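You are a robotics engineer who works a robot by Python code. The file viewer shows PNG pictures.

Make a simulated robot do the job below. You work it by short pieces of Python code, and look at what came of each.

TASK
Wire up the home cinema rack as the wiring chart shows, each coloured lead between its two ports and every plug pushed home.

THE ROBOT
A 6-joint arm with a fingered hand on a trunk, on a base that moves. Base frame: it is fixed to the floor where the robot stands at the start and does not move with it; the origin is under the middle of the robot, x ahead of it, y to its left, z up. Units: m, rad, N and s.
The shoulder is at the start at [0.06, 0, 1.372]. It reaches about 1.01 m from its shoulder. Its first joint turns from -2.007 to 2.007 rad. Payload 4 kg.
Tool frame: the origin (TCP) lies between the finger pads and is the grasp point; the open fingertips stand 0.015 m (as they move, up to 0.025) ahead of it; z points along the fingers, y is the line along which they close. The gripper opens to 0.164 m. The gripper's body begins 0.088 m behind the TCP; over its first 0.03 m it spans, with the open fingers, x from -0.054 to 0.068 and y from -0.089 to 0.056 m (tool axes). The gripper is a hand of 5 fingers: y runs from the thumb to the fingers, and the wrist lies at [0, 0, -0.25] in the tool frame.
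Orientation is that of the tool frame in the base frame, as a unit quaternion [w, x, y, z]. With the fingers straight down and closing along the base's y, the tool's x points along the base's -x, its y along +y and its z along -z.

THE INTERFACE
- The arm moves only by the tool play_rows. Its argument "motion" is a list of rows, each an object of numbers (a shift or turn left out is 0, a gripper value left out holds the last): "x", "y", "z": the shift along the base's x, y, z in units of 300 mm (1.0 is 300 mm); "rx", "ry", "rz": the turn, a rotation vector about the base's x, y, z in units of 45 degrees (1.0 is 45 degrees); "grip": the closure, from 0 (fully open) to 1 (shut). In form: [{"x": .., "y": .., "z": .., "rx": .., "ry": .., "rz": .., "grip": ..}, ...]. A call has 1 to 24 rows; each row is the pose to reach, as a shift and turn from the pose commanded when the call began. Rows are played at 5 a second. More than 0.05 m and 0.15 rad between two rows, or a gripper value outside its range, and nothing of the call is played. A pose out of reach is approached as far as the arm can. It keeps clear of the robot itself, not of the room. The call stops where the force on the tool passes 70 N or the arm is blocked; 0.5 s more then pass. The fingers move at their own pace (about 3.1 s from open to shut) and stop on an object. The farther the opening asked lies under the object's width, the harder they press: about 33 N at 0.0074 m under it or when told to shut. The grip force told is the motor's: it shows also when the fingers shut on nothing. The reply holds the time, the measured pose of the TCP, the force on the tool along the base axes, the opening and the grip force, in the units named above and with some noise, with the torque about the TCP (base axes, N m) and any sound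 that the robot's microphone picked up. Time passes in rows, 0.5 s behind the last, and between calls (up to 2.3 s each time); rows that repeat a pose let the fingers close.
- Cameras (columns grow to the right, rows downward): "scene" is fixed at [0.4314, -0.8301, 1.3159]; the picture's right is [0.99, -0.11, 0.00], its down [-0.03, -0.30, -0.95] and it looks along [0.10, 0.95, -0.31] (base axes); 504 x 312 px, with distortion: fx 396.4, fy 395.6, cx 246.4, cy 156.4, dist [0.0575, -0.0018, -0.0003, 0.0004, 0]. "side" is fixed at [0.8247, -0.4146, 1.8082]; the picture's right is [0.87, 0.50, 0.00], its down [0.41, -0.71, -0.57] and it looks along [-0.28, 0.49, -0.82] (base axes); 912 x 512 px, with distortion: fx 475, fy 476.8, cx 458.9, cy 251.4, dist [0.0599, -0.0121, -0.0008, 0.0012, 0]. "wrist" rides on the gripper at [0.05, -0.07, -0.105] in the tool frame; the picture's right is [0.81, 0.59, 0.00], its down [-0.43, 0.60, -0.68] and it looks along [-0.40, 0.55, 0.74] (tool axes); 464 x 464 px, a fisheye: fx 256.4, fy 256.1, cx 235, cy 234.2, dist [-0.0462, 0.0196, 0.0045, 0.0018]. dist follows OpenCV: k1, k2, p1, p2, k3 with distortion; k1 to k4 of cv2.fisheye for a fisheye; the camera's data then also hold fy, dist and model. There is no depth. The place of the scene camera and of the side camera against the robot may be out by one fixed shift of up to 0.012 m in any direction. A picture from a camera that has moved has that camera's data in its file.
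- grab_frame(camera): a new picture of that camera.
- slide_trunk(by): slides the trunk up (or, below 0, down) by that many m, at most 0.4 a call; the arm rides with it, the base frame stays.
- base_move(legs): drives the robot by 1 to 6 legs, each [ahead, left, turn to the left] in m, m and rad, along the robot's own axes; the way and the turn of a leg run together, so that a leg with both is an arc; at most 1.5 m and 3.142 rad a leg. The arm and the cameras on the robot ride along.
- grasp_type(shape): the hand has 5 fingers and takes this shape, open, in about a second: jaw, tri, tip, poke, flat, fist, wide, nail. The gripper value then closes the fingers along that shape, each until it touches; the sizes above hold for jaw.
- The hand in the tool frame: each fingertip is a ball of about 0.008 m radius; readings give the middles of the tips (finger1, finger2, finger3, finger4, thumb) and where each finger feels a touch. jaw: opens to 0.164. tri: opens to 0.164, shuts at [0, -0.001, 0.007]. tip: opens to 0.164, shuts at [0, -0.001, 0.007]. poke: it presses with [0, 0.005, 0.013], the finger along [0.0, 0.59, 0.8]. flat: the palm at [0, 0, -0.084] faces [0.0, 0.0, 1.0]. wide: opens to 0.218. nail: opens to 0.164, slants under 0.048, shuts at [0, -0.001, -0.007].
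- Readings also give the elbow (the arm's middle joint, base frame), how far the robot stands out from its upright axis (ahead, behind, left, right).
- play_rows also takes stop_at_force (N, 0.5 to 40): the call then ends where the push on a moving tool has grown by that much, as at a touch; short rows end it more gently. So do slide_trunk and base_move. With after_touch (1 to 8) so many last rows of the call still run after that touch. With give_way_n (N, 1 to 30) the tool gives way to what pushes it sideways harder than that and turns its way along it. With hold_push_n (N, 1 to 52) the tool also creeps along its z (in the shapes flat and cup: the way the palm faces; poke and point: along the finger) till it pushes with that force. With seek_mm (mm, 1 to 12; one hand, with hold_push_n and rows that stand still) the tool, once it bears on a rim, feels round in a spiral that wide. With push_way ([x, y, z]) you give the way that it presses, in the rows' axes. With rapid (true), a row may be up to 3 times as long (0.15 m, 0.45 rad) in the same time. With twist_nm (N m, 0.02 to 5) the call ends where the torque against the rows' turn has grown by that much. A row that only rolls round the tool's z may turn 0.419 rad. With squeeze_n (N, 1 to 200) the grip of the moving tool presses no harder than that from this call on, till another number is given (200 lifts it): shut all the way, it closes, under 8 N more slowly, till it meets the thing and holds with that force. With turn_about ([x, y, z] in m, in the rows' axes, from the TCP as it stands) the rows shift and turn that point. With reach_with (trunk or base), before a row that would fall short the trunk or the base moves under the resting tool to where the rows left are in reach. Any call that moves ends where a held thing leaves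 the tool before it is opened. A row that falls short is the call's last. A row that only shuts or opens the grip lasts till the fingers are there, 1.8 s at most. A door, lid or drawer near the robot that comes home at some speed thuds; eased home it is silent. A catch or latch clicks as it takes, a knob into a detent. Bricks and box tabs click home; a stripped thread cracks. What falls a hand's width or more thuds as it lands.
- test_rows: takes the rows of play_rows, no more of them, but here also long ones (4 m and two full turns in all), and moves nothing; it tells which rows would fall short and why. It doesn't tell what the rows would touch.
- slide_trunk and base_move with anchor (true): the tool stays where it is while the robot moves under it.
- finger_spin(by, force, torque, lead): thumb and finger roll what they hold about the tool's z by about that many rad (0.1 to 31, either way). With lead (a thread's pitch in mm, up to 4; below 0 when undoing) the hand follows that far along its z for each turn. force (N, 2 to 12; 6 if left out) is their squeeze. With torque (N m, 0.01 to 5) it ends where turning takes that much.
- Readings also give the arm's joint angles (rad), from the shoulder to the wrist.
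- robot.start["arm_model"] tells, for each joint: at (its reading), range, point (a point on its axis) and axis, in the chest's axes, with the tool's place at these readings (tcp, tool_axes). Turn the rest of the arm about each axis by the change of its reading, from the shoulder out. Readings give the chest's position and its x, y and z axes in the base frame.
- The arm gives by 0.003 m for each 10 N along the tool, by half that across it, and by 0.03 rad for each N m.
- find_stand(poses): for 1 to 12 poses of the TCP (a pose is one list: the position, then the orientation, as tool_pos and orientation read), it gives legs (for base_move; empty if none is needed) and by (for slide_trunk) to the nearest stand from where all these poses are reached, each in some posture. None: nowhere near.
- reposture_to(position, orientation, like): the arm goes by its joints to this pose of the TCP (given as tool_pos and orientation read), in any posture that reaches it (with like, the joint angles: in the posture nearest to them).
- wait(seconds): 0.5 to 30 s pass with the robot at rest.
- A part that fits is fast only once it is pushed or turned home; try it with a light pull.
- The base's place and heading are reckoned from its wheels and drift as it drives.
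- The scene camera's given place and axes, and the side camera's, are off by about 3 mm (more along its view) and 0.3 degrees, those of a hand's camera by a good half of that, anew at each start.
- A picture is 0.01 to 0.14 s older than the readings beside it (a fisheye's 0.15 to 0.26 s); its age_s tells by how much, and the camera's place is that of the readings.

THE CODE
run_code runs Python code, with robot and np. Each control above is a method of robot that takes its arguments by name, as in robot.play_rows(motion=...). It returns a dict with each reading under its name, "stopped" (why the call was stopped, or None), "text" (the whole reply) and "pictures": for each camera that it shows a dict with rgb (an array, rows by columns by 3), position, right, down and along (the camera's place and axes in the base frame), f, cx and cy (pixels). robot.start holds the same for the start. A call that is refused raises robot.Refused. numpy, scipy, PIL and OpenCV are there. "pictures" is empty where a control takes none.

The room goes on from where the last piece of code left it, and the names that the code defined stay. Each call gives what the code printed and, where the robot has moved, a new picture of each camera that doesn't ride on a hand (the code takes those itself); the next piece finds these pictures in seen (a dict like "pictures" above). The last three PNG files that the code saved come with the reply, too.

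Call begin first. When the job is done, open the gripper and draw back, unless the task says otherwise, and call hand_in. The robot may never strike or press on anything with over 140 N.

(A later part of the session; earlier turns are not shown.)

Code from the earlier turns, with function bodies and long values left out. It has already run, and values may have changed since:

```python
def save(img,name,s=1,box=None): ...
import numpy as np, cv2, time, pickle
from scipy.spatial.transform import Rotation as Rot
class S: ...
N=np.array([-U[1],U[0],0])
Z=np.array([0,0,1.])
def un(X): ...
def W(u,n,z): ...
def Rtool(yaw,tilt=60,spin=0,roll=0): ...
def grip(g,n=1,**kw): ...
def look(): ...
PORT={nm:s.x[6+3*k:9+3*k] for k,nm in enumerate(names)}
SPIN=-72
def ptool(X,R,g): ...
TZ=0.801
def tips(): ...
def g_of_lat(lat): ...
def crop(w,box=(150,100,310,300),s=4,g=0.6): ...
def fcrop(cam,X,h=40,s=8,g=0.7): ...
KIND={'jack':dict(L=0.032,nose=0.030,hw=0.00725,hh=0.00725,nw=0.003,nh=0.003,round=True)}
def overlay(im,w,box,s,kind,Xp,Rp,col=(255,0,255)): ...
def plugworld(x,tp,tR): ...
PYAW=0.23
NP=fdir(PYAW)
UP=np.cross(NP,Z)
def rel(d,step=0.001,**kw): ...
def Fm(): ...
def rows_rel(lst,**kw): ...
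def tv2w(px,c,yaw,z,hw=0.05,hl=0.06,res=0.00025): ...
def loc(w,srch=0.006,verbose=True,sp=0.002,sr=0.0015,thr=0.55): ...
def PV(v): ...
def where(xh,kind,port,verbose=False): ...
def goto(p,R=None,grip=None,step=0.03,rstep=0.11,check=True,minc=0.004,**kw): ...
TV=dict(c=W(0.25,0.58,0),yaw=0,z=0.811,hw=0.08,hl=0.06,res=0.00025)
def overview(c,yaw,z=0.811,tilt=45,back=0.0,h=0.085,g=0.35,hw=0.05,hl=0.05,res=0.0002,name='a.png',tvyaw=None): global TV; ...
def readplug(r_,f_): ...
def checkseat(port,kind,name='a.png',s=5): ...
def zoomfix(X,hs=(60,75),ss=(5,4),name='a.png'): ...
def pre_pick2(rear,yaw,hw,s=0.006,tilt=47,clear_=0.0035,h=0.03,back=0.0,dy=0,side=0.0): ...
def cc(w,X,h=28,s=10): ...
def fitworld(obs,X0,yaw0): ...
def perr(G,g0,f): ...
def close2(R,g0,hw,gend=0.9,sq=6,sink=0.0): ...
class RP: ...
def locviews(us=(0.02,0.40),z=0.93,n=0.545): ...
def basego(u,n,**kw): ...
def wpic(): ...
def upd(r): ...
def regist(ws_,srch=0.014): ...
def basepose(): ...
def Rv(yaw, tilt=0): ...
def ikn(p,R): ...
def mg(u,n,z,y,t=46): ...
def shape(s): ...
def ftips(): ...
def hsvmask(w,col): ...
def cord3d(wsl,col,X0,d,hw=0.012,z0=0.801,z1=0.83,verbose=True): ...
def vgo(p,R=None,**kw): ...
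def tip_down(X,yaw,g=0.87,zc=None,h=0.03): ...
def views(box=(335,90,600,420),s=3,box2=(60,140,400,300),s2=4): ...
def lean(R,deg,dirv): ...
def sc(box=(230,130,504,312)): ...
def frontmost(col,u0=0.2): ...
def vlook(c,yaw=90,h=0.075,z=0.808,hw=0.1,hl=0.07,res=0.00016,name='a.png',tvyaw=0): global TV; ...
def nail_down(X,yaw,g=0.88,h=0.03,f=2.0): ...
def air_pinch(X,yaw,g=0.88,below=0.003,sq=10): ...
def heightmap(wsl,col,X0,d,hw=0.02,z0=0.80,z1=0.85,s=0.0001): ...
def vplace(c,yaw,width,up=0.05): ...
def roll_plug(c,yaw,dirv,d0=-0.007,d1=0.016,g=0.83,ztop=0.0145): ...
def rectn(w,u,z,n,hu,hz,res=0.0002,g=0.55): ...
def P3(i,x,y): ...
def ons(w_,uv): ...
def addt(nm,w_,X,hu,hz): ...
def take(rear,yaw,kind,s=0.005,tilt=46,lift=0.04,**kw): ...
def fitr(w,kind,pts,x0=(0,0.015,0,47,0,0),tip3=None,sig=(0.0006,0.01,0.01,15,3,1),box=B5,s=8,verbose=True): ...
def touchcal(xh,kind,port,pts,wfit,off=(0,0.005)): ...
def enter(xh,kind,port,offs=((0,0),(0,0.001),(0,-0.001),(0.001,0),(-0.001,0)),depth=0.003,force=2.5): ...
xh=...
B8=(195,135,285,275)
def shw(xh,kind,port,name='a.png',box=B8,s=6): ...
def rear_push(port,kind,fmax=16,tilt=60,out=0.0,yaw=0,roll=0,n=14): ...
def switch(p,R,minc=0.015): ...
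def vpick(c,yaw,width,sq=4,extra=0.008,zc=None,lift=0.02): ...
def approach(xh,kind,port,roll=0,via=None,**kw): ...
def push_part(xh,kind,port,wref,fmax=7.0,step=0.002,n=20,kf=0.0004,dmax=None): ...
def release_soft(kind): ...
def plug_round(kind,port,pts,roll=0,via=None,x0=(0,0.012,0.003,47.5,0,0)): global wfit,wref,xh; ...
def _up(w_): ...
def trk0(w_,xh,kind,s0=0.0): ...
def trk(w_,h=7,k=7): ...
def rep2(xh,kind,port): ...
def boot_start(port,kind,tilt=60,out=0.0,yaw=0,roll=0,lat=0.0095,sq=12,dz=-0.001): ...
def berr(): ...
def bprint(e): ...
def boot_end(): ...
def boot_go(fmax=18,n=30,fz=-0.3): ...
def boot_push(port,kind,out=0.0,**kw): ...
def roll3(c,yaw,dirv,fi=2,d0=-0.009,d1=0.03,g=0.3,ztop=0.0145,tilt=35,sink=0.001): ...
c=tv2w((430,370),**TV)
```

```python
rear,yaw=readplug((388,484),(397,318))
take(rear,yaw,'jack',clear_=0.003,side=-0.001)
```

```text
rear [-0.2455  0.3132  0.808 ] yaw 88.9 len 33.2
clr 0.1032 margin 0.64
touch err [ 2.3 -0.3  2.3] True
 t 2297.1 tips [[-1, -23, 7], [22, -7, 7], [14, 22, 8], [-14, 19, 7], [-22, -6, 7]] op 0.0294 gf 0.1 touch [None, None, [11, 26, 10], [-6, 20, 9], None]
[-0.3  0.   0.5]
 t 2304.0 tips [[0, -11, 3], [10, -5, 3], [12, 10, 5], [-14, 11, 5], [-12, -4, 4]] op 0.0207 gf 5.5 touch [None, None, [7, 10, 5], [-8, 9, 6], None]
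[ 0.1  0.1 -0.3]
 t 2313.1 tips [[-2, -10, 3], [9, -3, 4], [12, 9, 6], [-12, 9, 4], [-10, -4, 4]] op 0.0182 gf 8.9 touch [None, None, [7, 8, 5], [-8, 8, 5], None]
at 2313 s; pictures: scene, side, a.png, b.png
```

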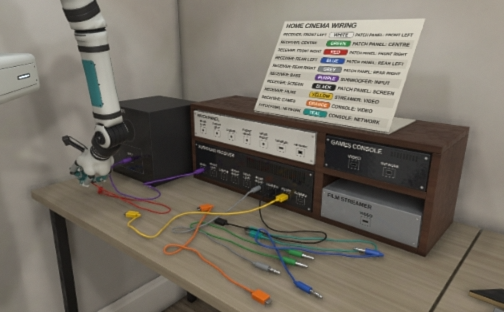

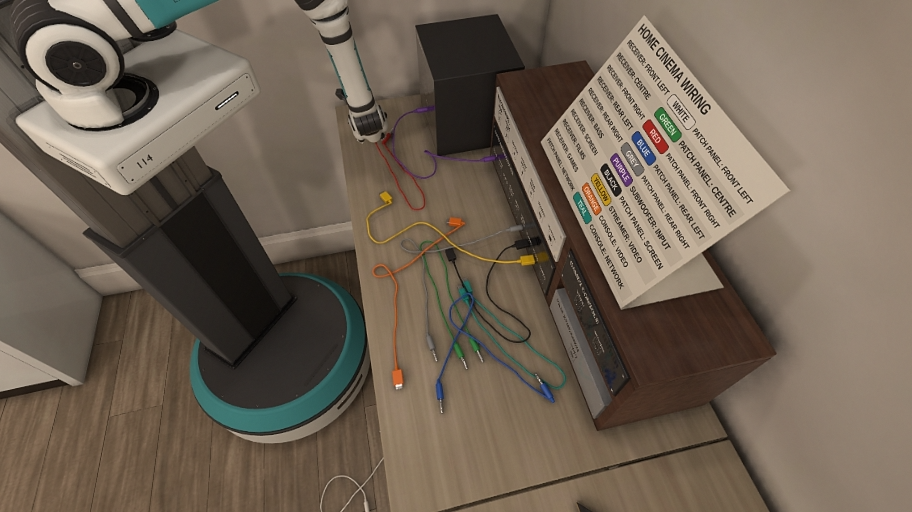

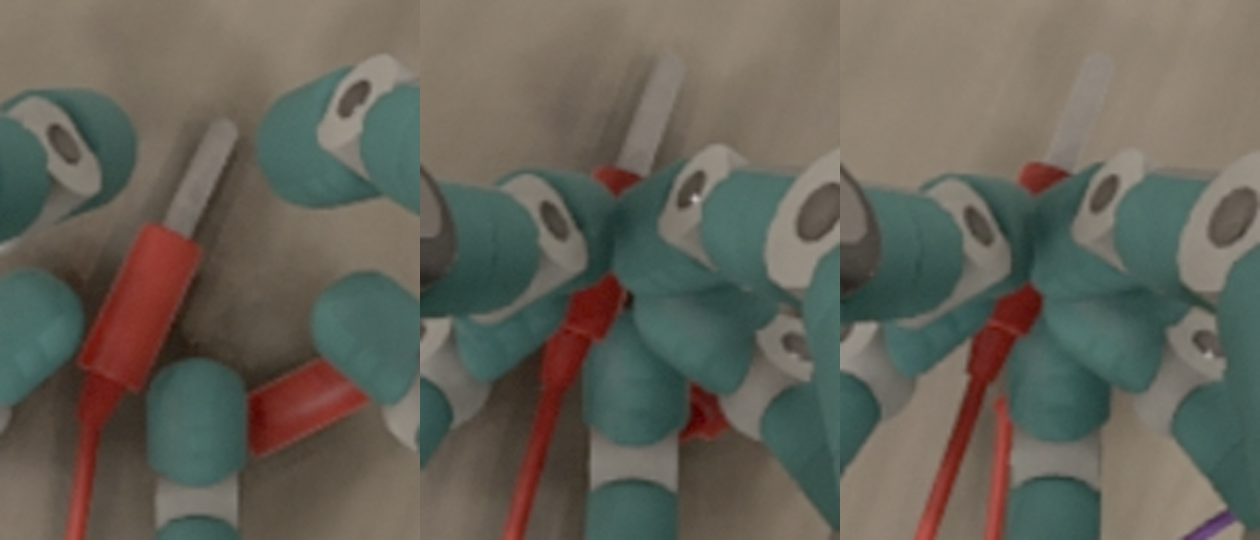

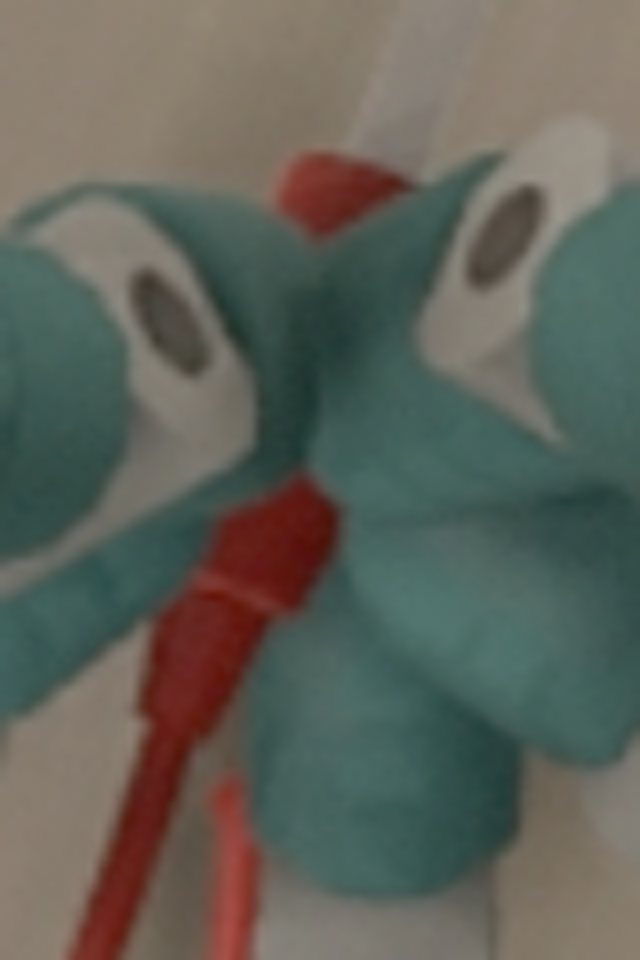

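```python
def push_part(xh,kind,port,wref=None,fmax=7.5,step=0.002,n=22,dmax=None,fz=-0.3,smax=0.003):
    dmax=KIND[kind]['nose']-0.003 if dmax is None else dmax;trk0(S.w,xh,kind)
    for k in range(n):
        F=Fm();st_=step if F[1]>-5 else step*0.6
        r=rows_rel([(PV((np.clip(F[0]*0.0004,-.0006,.0006),st_,np.clip((F[2]-fz)*0.0005,-.0007,.0007))),None)]*2)
        e,d=rep2(xh,kind,port)
        if Fm()[1]<-fmax or e[1]>dmax or e[1]-d>smax or 'heard' in r: break
    return d
def release_soft(kind):
    F=Fm();rows_rel([(PV((0,min(0,(F[1]+2)*0.0004),0)),None)]*3);log=[np.round(Fm(),1).tolist()]
    grip(1.0,4,squeeze_n=1);look();log.append(np.round(Fm(),1).tolist())
    hw=KIND[kind]['hw']
    for g_ in np.linspace(g_of_lat(hw+0.005),g_of_lat(hw+0.009),3):
        F=Fm();rows_rel([(PV((0,0.0003 if F[1]>-2.5 else max(-0.003,(F[1]+1)*0.0007),0.003)),g_)]*4);log.append(np.round(Fm(),1).tolist())
    rows_rel([(PV((0,-0.004,0.006)),None),(PV((0,-0.010,0.014)),None),(PV((0,-0.020,0.022)),None),(PV((0,-0.028,0.025)),0.55)]+[(PV((0,-0.030,0.025)),0.5)]*3,squeeze_n=6)
    print('release',log)
d=plug_round('jack','R_FR',dict(tip=(502,-141),boot=(170,727,0.8),rear=(247,603,1.0),ax=(392,150)),via=[(W(-0.2,0.31,0.88),Rtool(80,47,SPIN)),(W(0.0,0.36,0.89),Rtool(20,47,SPIN)),(W(0.07,0.48,0.88),Rtool(0,47,SPIN))])
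```

```text
fit [-0.1 11.2  2.5] [47.1  4.6  0. ] res [ 0.   0.1  1.4  0.5 -2.4 -1.  -0.3]
loc n=14 d(unz)mm [-0.9 -0.2 -0. ] sd [0.1 0.2 0.2] rot [-0.    0.04 -0.03] med px 0.13
servo 1 [-0.  -5.2  5.4]
touch [0.5 0.1 5.8] [ 0.2 -2.1  0. ] True
fit [-0.2 11.1  2.3] [47.1  4.7  0. ] res [ 0.   0.   1.4  0.7 -2.4 -0.8 -0.3  0.  -0.   0.1]
servo 2 [ 0.  -2.6  0. ]
  try [-0.2 -0.2 -0.8] [ 0.2 -1.5 -0.6]
servo 3 [-0.3 -1.7  1.1]
  try [0.2 3.8 0.9] [-0.9  0.1  0.1]
[0.  5.8 1.8] F [-0.   0.3  0.2] slip -0.0 (0.99) depth 5.8 0.0172 9.1
[-0.1  7.9  1.1] F [-0.3 -0.2  0. ] slip 0.1 (0.99) depth 8.0 0.0172 8.8
[-0.3  8.9  0.9] F [-0.1 -1.1  0.2] slip -0.0 (0.99) depth 8.9 0.0172 8.7
[-0.6 10.1  1.4] F [ 0.3 -2.6  0.6] slip -0.0 (1.00) depth 10.1 0.0172 8.9
[-0.5 11.4  1.2] F [-0.3 -5.2  0.6] slip -0.3 (0.99) depth 11.1 0.0172 9.1
[-0.6 12.1  0.8] F [ 0.2 -7.   0.9] slip -0.4 (0.99) depth 11.7 0.0172 9.1
[-0.3 15.1  1.9] F [-0.7 -2.9  0.3] slip -0.3 (0.99) depth 14.8 0.0172 8.4
[-0.8 16.6  2.1] F [-0.4 -3.5  0.2] slip -0.3 (0.99) depth 16.3 0.0172 9.2
[-1.  17.7  2.3] F [-0.3 -5.2  0.5] slip -0.3 (0.99) depth 17.4 0.0172 9.1
[-1.2 18.5  2.8] F [ 0.2 -5.7  0.1] slip -0.3 (0.99) depth 18.2 0.0172 8.8
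[-0.7 19.   2.5] F [-0.2 -6.6  0.1] slip -0.3 (0.99) depth 18.7 0.0172 9.2
[-0.8 19.8  3. ] F [-0.5 -7.1  0.2] slip -0.3 (0.99) depth 19.5 0.0171 9.2
[-0.4 21.2  3.5] F [-1.  -7.5  0.1] slip -1.3 (0.98) depth 19.9 0.0171 9.0
[-1.3 23.   4.1] F [-0.2 -6.7  0.8] slip -2.9 (0.98) depth 20.1 0.0168 9.3
[-1.4 24.   4. ] F [-0.7 -6.3  1.4] slip -3.8 (0.98) depth 20.2 0.0168 9.0
at 2385 s; pictures: scene, side, c.png, a.png
```

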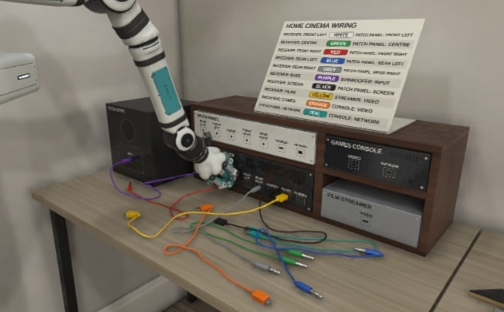

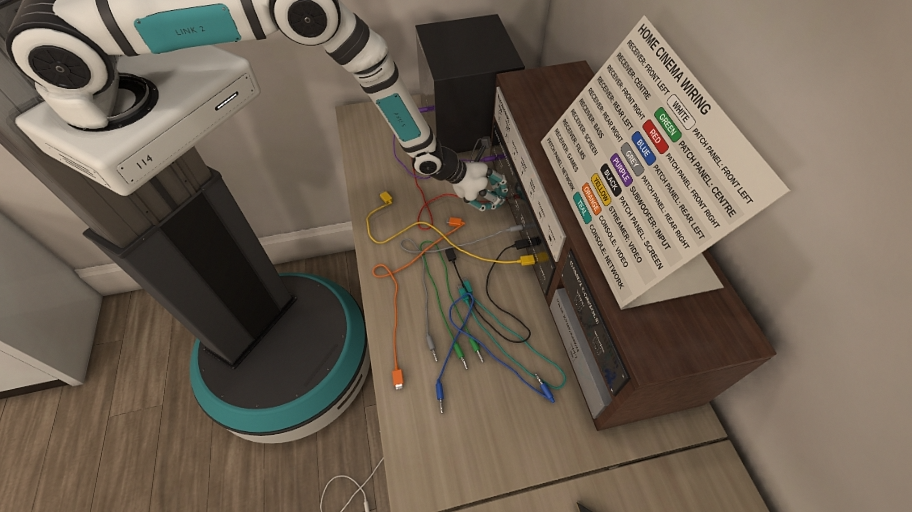

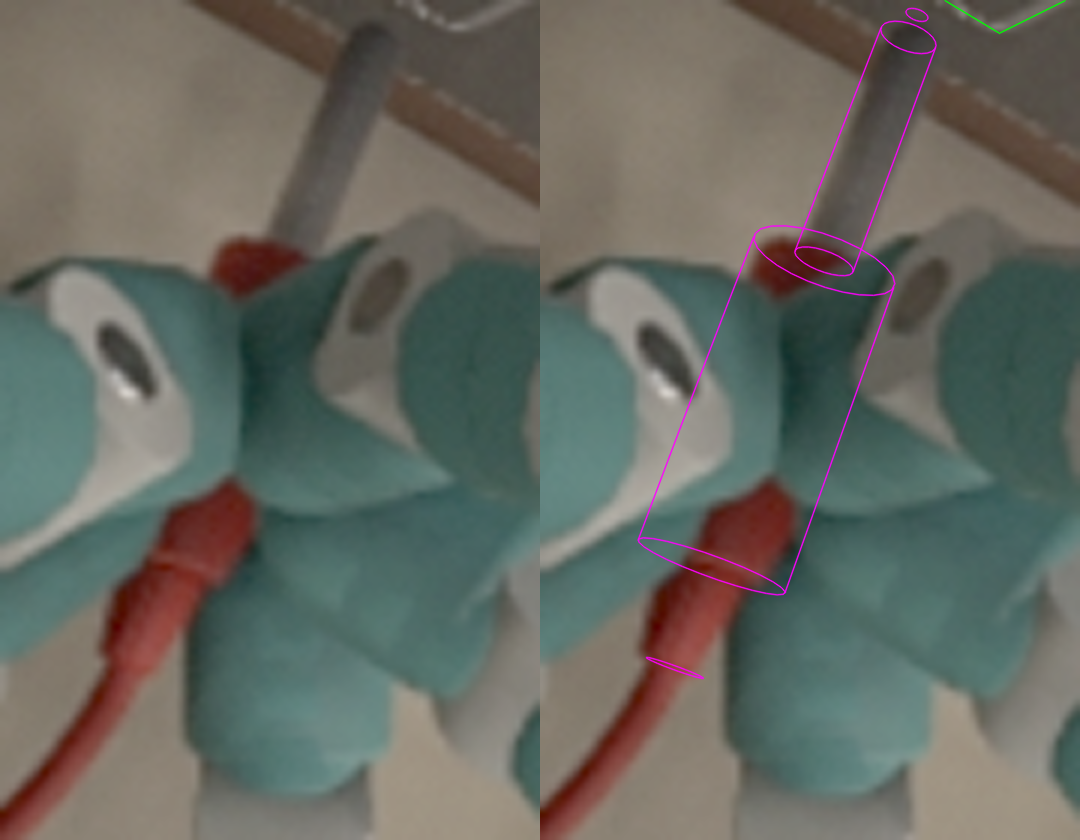

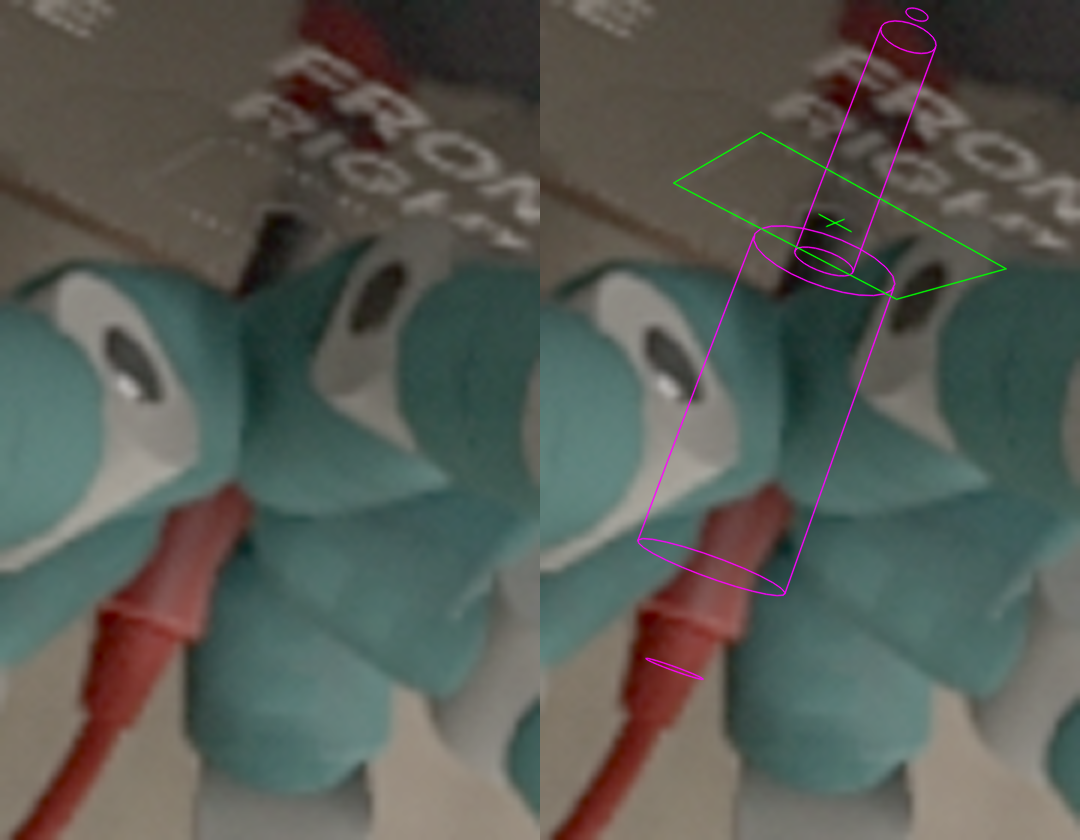

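```python
release_soft('jack');checkseat('R_FR','jack',name='b.png',s=4)
boot_push('R_FR','jack',out=0.010)
```

```text
release [[-1.2, -3.6, 0.3], [0.4, -3.0, 2.8], [0.1, 0.9, 1.8], [0.2, -0.2, -0.1], [-0.2, -0.6, -0.1]]
[  0.2 -15.3   1. ] [-0.1 -3.9  0.6]
[ -0.3 -13.5   1.7] [ 0.1 -7.2  0.2]
[ -0.3 -12.4   2.3] [-0.6 -9.3 -0.3]
[ -0.3 -11.6   2.2] [ -0.1 -11.2   0.4]
[-0.5 -8.3  2.9] [ 0.4 -9.4  0.4]
[-0.2 -6.7  2.5] [ 0.4 -9.9  0.8]
[-0.4 -5.   3.1] [ 0.9 -9.8  0.2]
[-0.6 -2.9  2.6] [  0.9 -10.4   0.4]
SOUND heard snap
[-0.8 -1.6  2.8] [  1.  -10.7   0.2]
[-0.6 -1.   2.3] [  0.9 -13.5   0.8]
 t 2420.0 tips [[3, -7, 11], [3, 3, 8], [7, 14, 7], [-10, 9, 6], [-6, -2, 8]] op 0.0 gf 12.3 touch [None, None, None, [-7, 9, 11], None]
snap True
at 2425 s; pictures: scene, side, b.png, a.png
```

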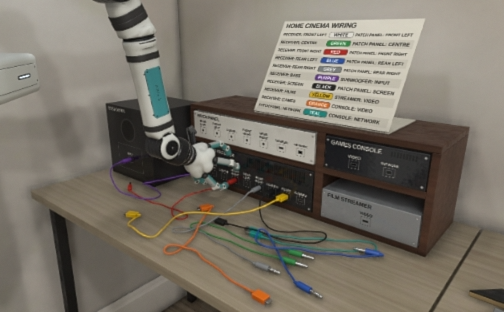

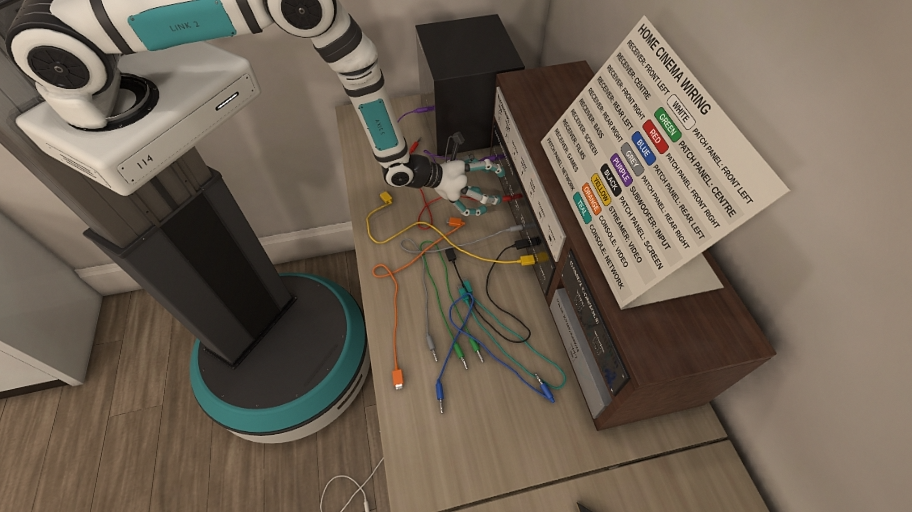

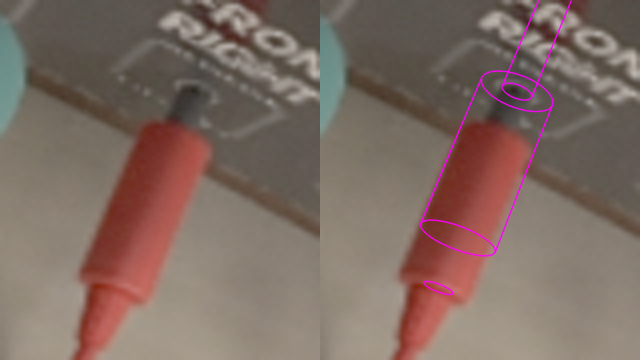

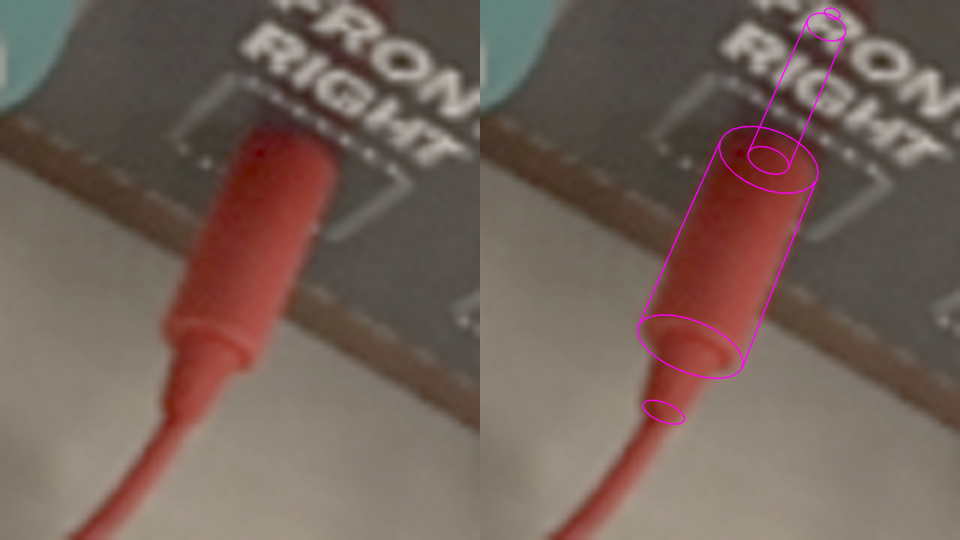

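```python
print([mg(0.53,0.35,0.812,y) for y in (-110,-90,-70)])
goto(W(0.15,0.45,0.95),Rtool(0,50,SPIN),minc=0.01);goto(W(0.42,0.36,0.94),Rtool(-70,46,SPIN),minc=0.01)
w=overview(W(0.545,0.35,0),-100,z=0.808,hw=0.07,hl=0.08);views()
```

```text
[0.56, 0.74, 0.8]
at 2433 s; pictures: scene, side, a.png, b.png, c.png
```

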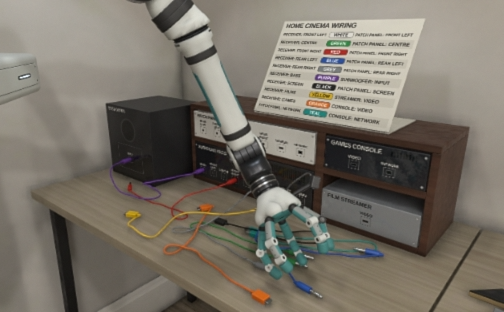

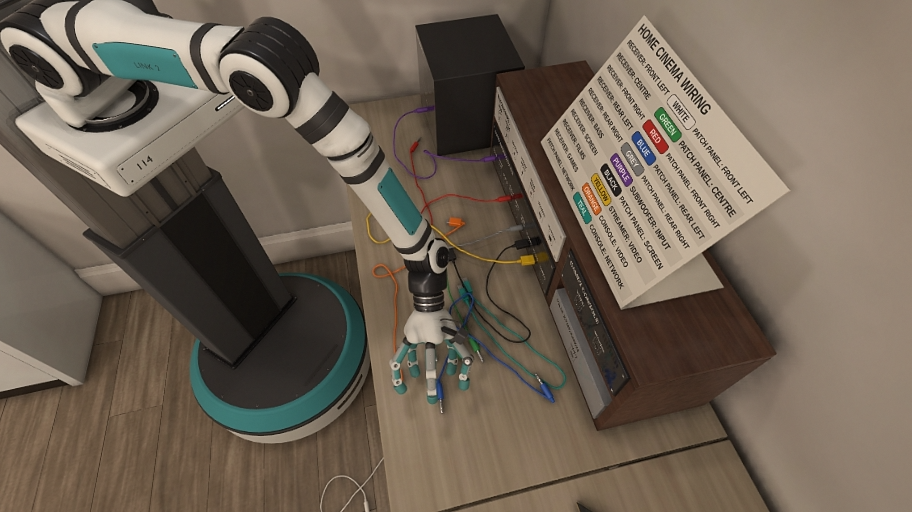

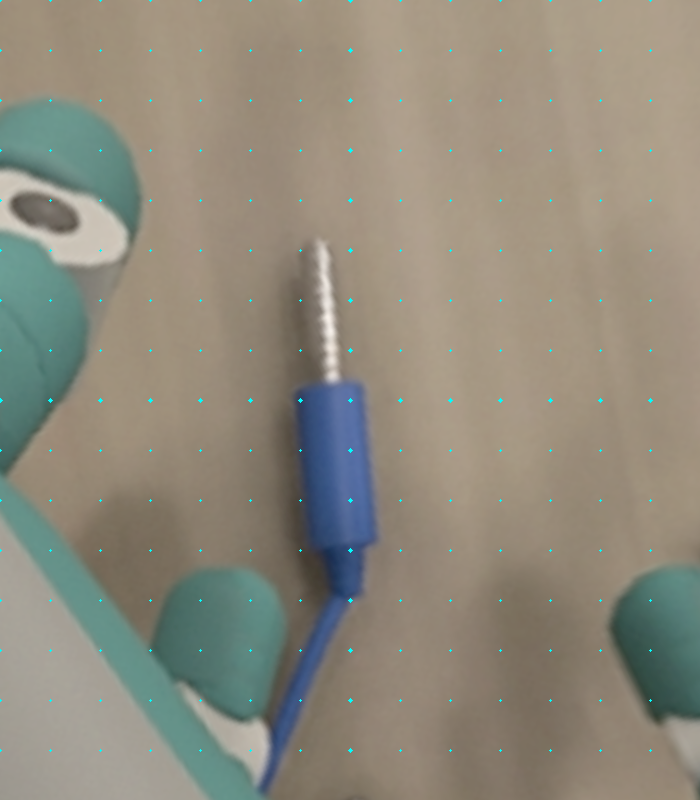

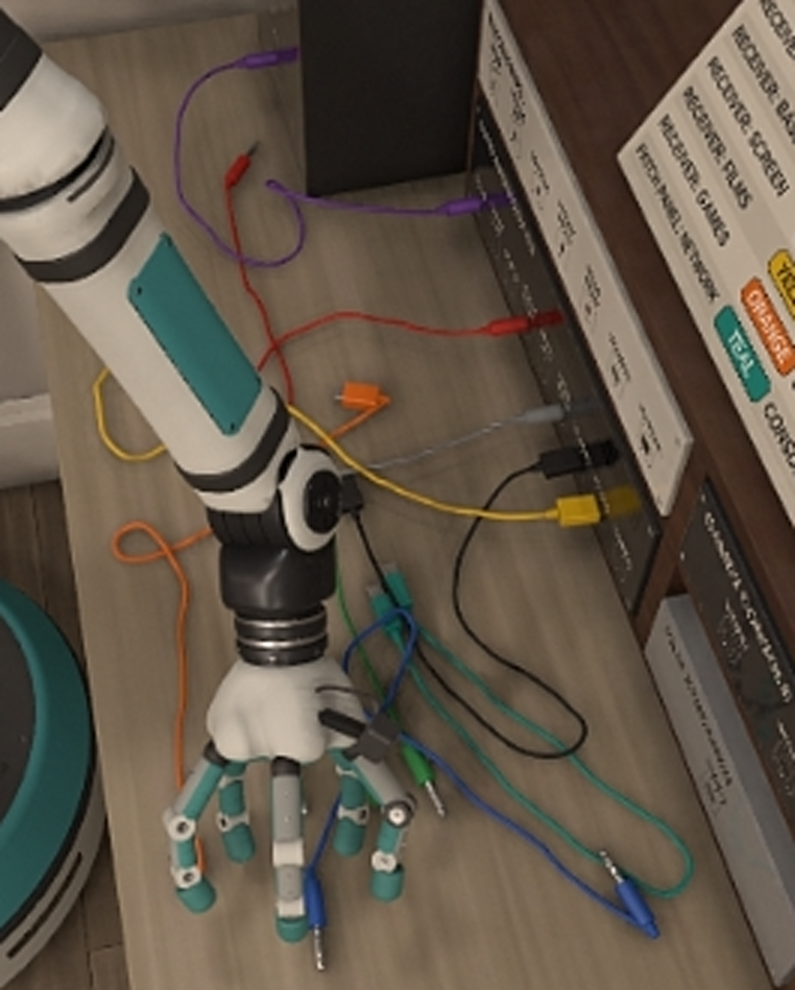

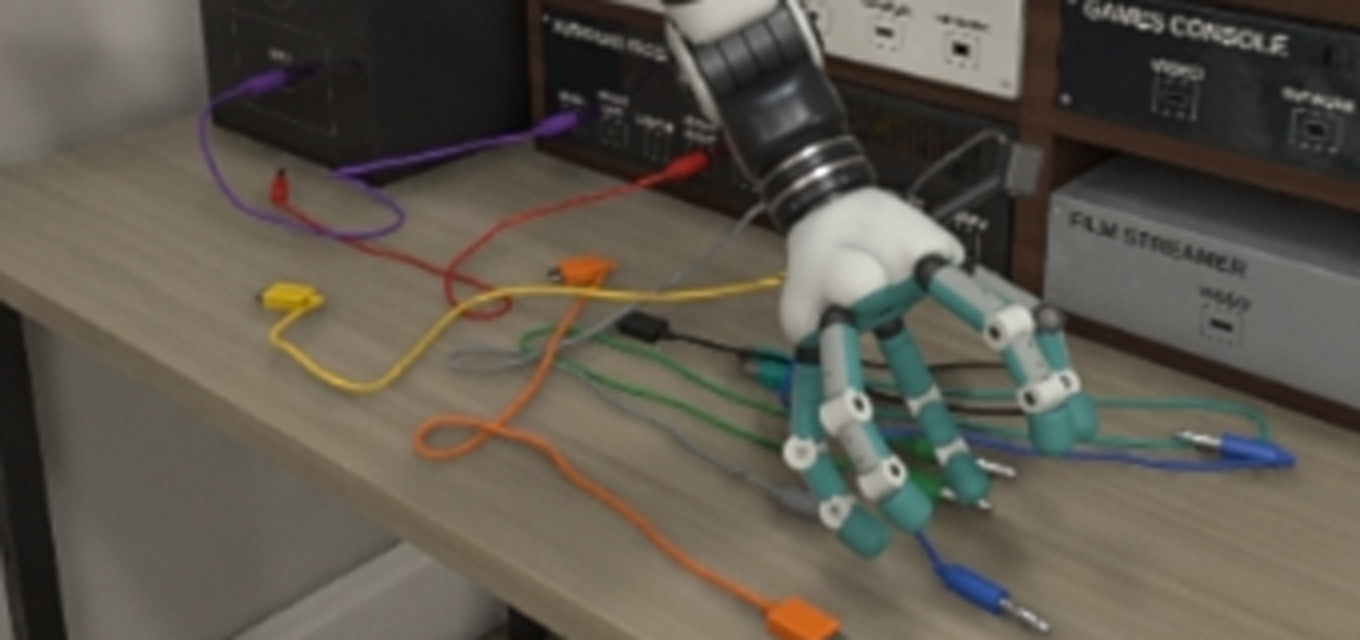

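```python
B9=(195,125,275,265)
def take(rear,yaw,kind,s=0.005,tilt=46,lift=0.04,**kw):
    hw=KIND[kind]['hw']
    R,g0,e=pre_pick2(rear,yaw,hw,s=s,tilt=tilt,**kw)
    S.pk=(R,g0,hw)
    if e[2]>0.003: save(crop(S.w),'a.png');print('NOT DOWN');return None
    return take2(lift)
def take2(lift=0.04,sink=0.0):
    R,g0,hw=S.pk;close2(R,g0,hw,sink=sink);w1=S.w
    rel(Z*0.012,step=0.003);grip(1.0,3,squeeze_n=9);rel(Z*(lift-0.012),step=0.006);look();tips()
    a=crop(S.w,B9,7,0.6);b=np.vstack([cv2.resize(crop(x_,(170,120,310,300),3,0.6),(381,490)) for x_ in (S.wpre,w1)])
    save(np.hstack([a,b]),'a.png');return True
def from9(pts): return {k:((v[0]+0.5)/7*8-0.5,((v[1]+0.5)/7-30)*8-0.5)+tuple(v[2:]) for k,v in pts.items()}
def P9(tip,boot,rear,ax): return from9(dict(tip=tip,boot=boot+(0.8,),rear=rear+(1.2,),ax=ax))
rear,yaw=readplug((343,546),(329,384))
take(rear,yaw,'jack')
```

```text
rear [0.5165 0.3564 0.808 ] yaw -95.1 len 32.5
clr 0.2084 margin 0.71
touch err [-1.   1.9 -0.2] True
 t 2445.7 tips [[-1, -22, 6], [21, -6, 6], [14, 20, 7], [-14, 19, 6], [-21, -7, 6]] op 0.0302 gf 0.1 touch [None, None, [11, 24, 11], [-12, 25, 11], None]
[ 0.6 -0.1  1.7]
 t 2452.5 tips [[0, -12, 3], [12, -3, 3], [12, 10, 6], [-13, 11, 5], [-14, -4, 4]] op 0.0231 gf 5.6 touch [None, None, [7, 9, 5], [-8, 10, 5], None]
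[-0.4  0.1 -0. ]
 t 2462.1 tips [[-1, -10, 2], [10, -3, 2], [14, 9, 5], [-13, 9, 4], [-12, -5, 4]] op 0.0221 gf 9.1 touch [None, None, [7, 8, 5], [-7, 9, 4], None]
at 2462 s; pictures: scene, side, a.png
```

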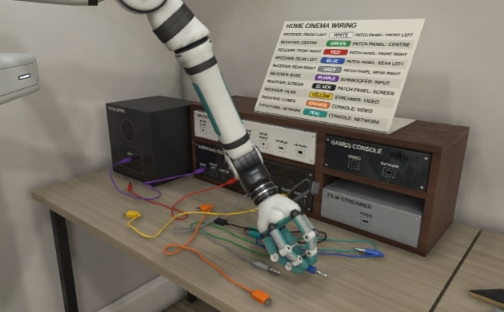

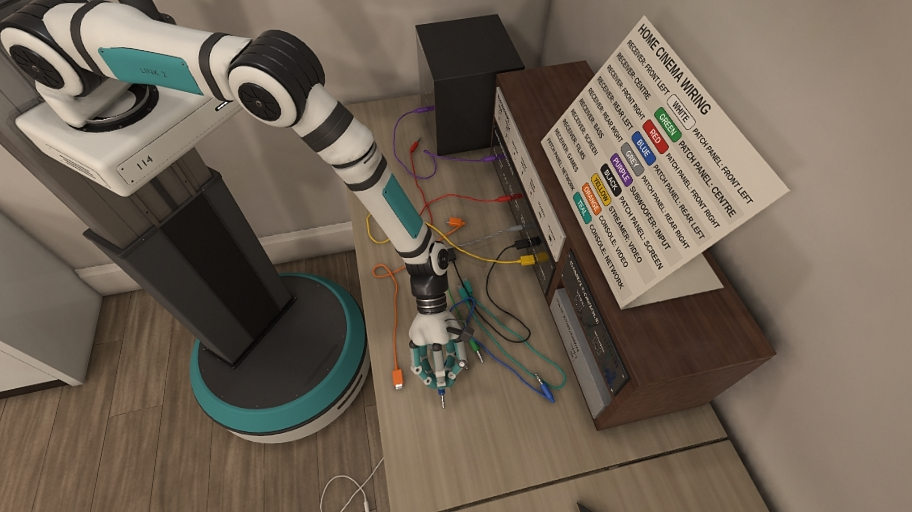

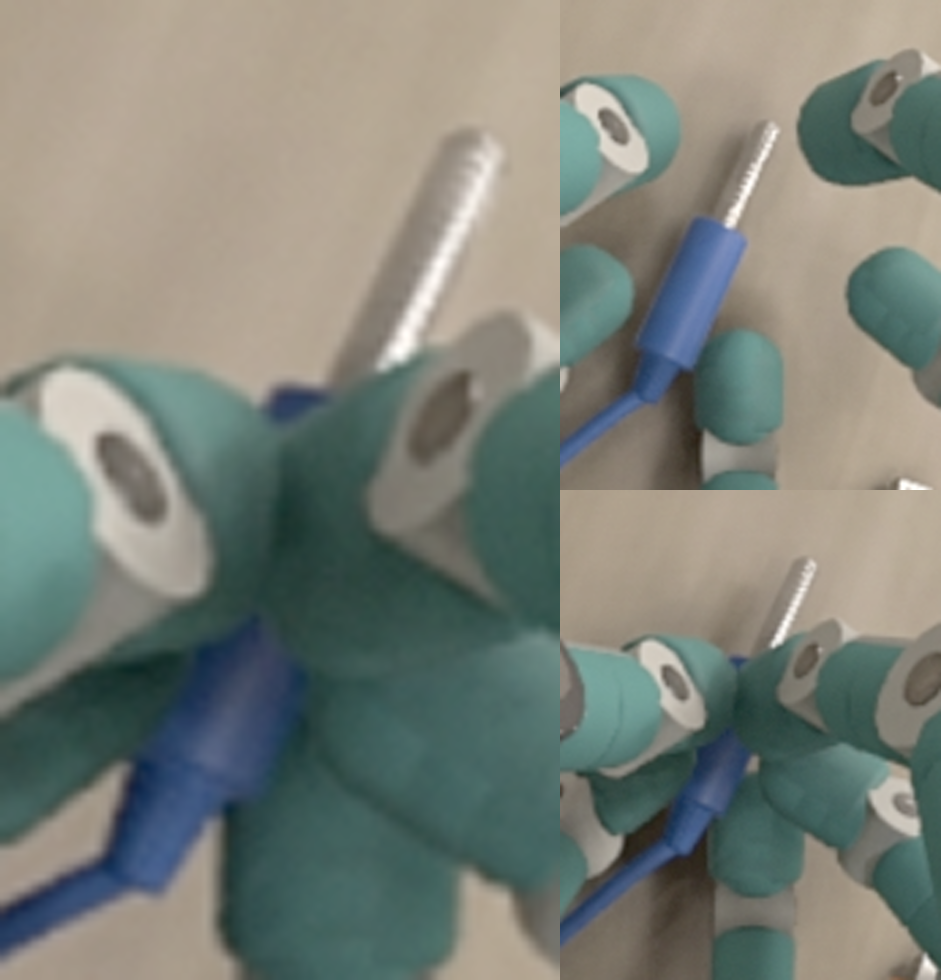

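```python
d=plug_round('jack','R_RL',P9((481,130),(133,880),(197,778),(365,370)),via=[(W(0.50,0.37,0.93),Rtool(-85,47,SPIN)),(W(0.32,0.40,0.96),Rtool(-30,47,SPIN)),(W(0.15,0.46,0.92),Rtool(0,47,SPIN))])
if d is not None and d>0.012:
    release_soft('jack');checkseat('R_RL','jack',name='b.png',s=4);boot_push('R_RL','jack',out=0.033-d)
```

```text
fit [ 0.  13.2  0.2] [44.7  0.9  0. ] res [-0.5 -0.2  0.1  0.4 -1.4 -1.3 -1. ]
loc n=10 d(unz)mm [-0.6 -0.5  0.3] sd [0.2 0.2 0.2] rot [ 0.   -0.01 -0.  ] med px 0.11
servo 1 [ 0.2 -4.7  5.3]
touch [-0.1  4.8  5.5] [ 0.3  0.2 -0.2] False
Traceback (most recent call last):
  File "code235", line 1, in <module>
    d=plug_round('jack','R_RL',P9((481,130),(133,880),(197,778),(365,370)),via=[(W(0.50,0.37,0.93),Rtool(-85,47,SPIN)),(W(0.32,0.40,0.96),Rtool(-30,47,SPIN)),(W(0.15,0.46,0.92),Rtool(0,47,SPIN))])
  File "code223", line 28, in plug_round
    assert x2 is not None and abs(x2[4])<8
           ^^^^^^^^^^^^^^^^^^^^^^^^^^^^^^^
AssertionError
at 2489 s; pictures: scene, side, c.png
```

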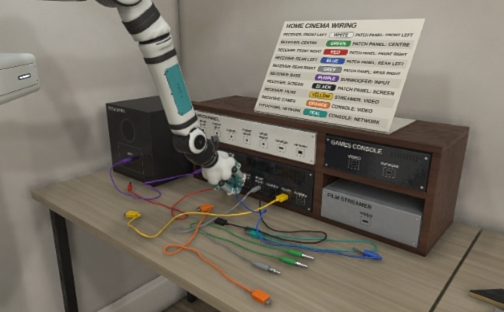

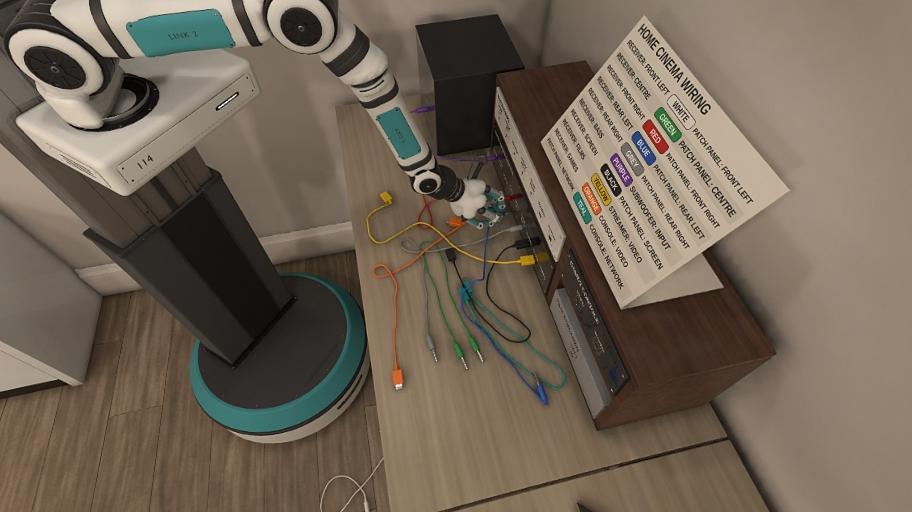

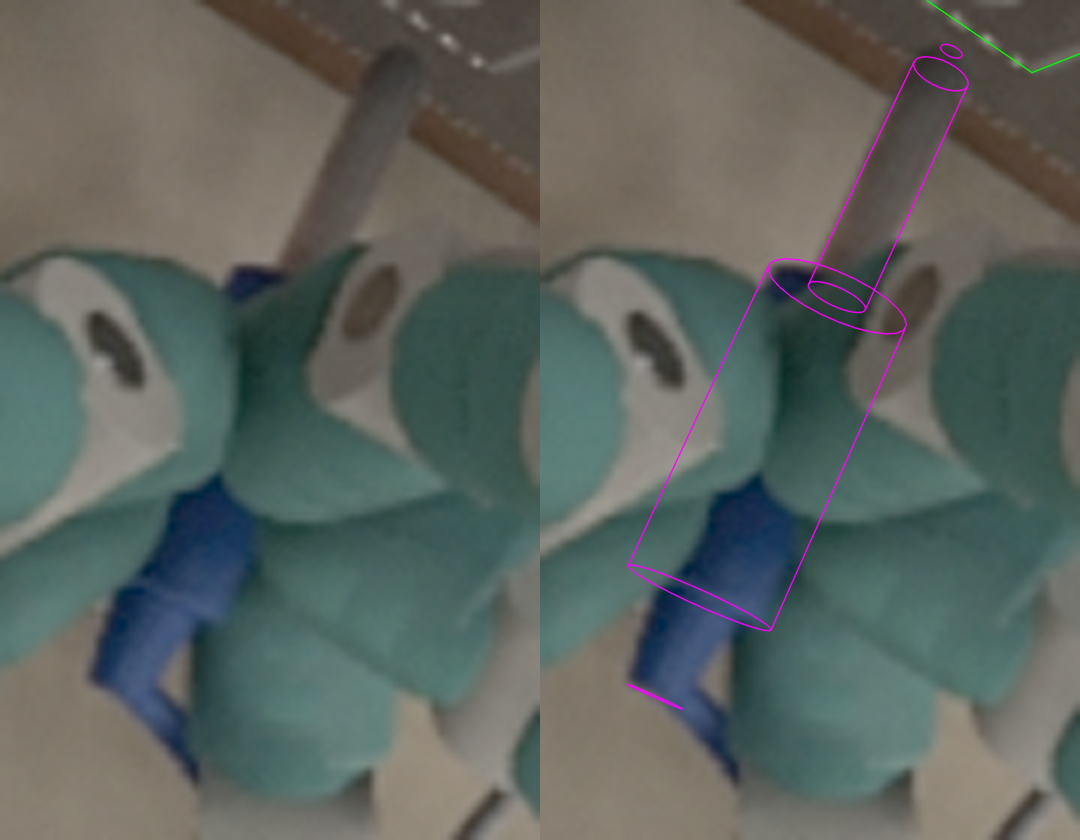

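```python
print(np.round(where(xh,'jack','R_RL',True)*1000,1));tips();shw(xh,'jack','R_RL',box=(195,110,285,275),s=5)
X,R=plugworld(xh,S.p,S.R);ims=[]
for c in ('side','scene'):
    im=fcrop(c,X+R[:,1]*0.035,25,12);ims+= [im,overlay(im,S.fc[0],S.fc[1],12,'jack',X,R)]
save(np.vstack([np.hstack(ims[:2]),np.hstack(ims[2:])]),'b.png')
```

```text
loc n=10 d(unz)mm [ 0.3 -0.1 -0.2] sd [0.2 0.2 0.2] rot [ 0.01 -0.04 -0.02] med px 0.15
[-0.  -1.9  5.4]
 t 2491.4 tips [[-1, -10, 2], [10, -2, 2], [14, 9, 5], [-12, 9, 4], [-12, -5, 4]] op 0.0205 gf 8.6 touch [None, None, [8, 8, 5], [-8, 8, 5], None]
at 2492 s; pictures: scene, side, a.png, b.png
```

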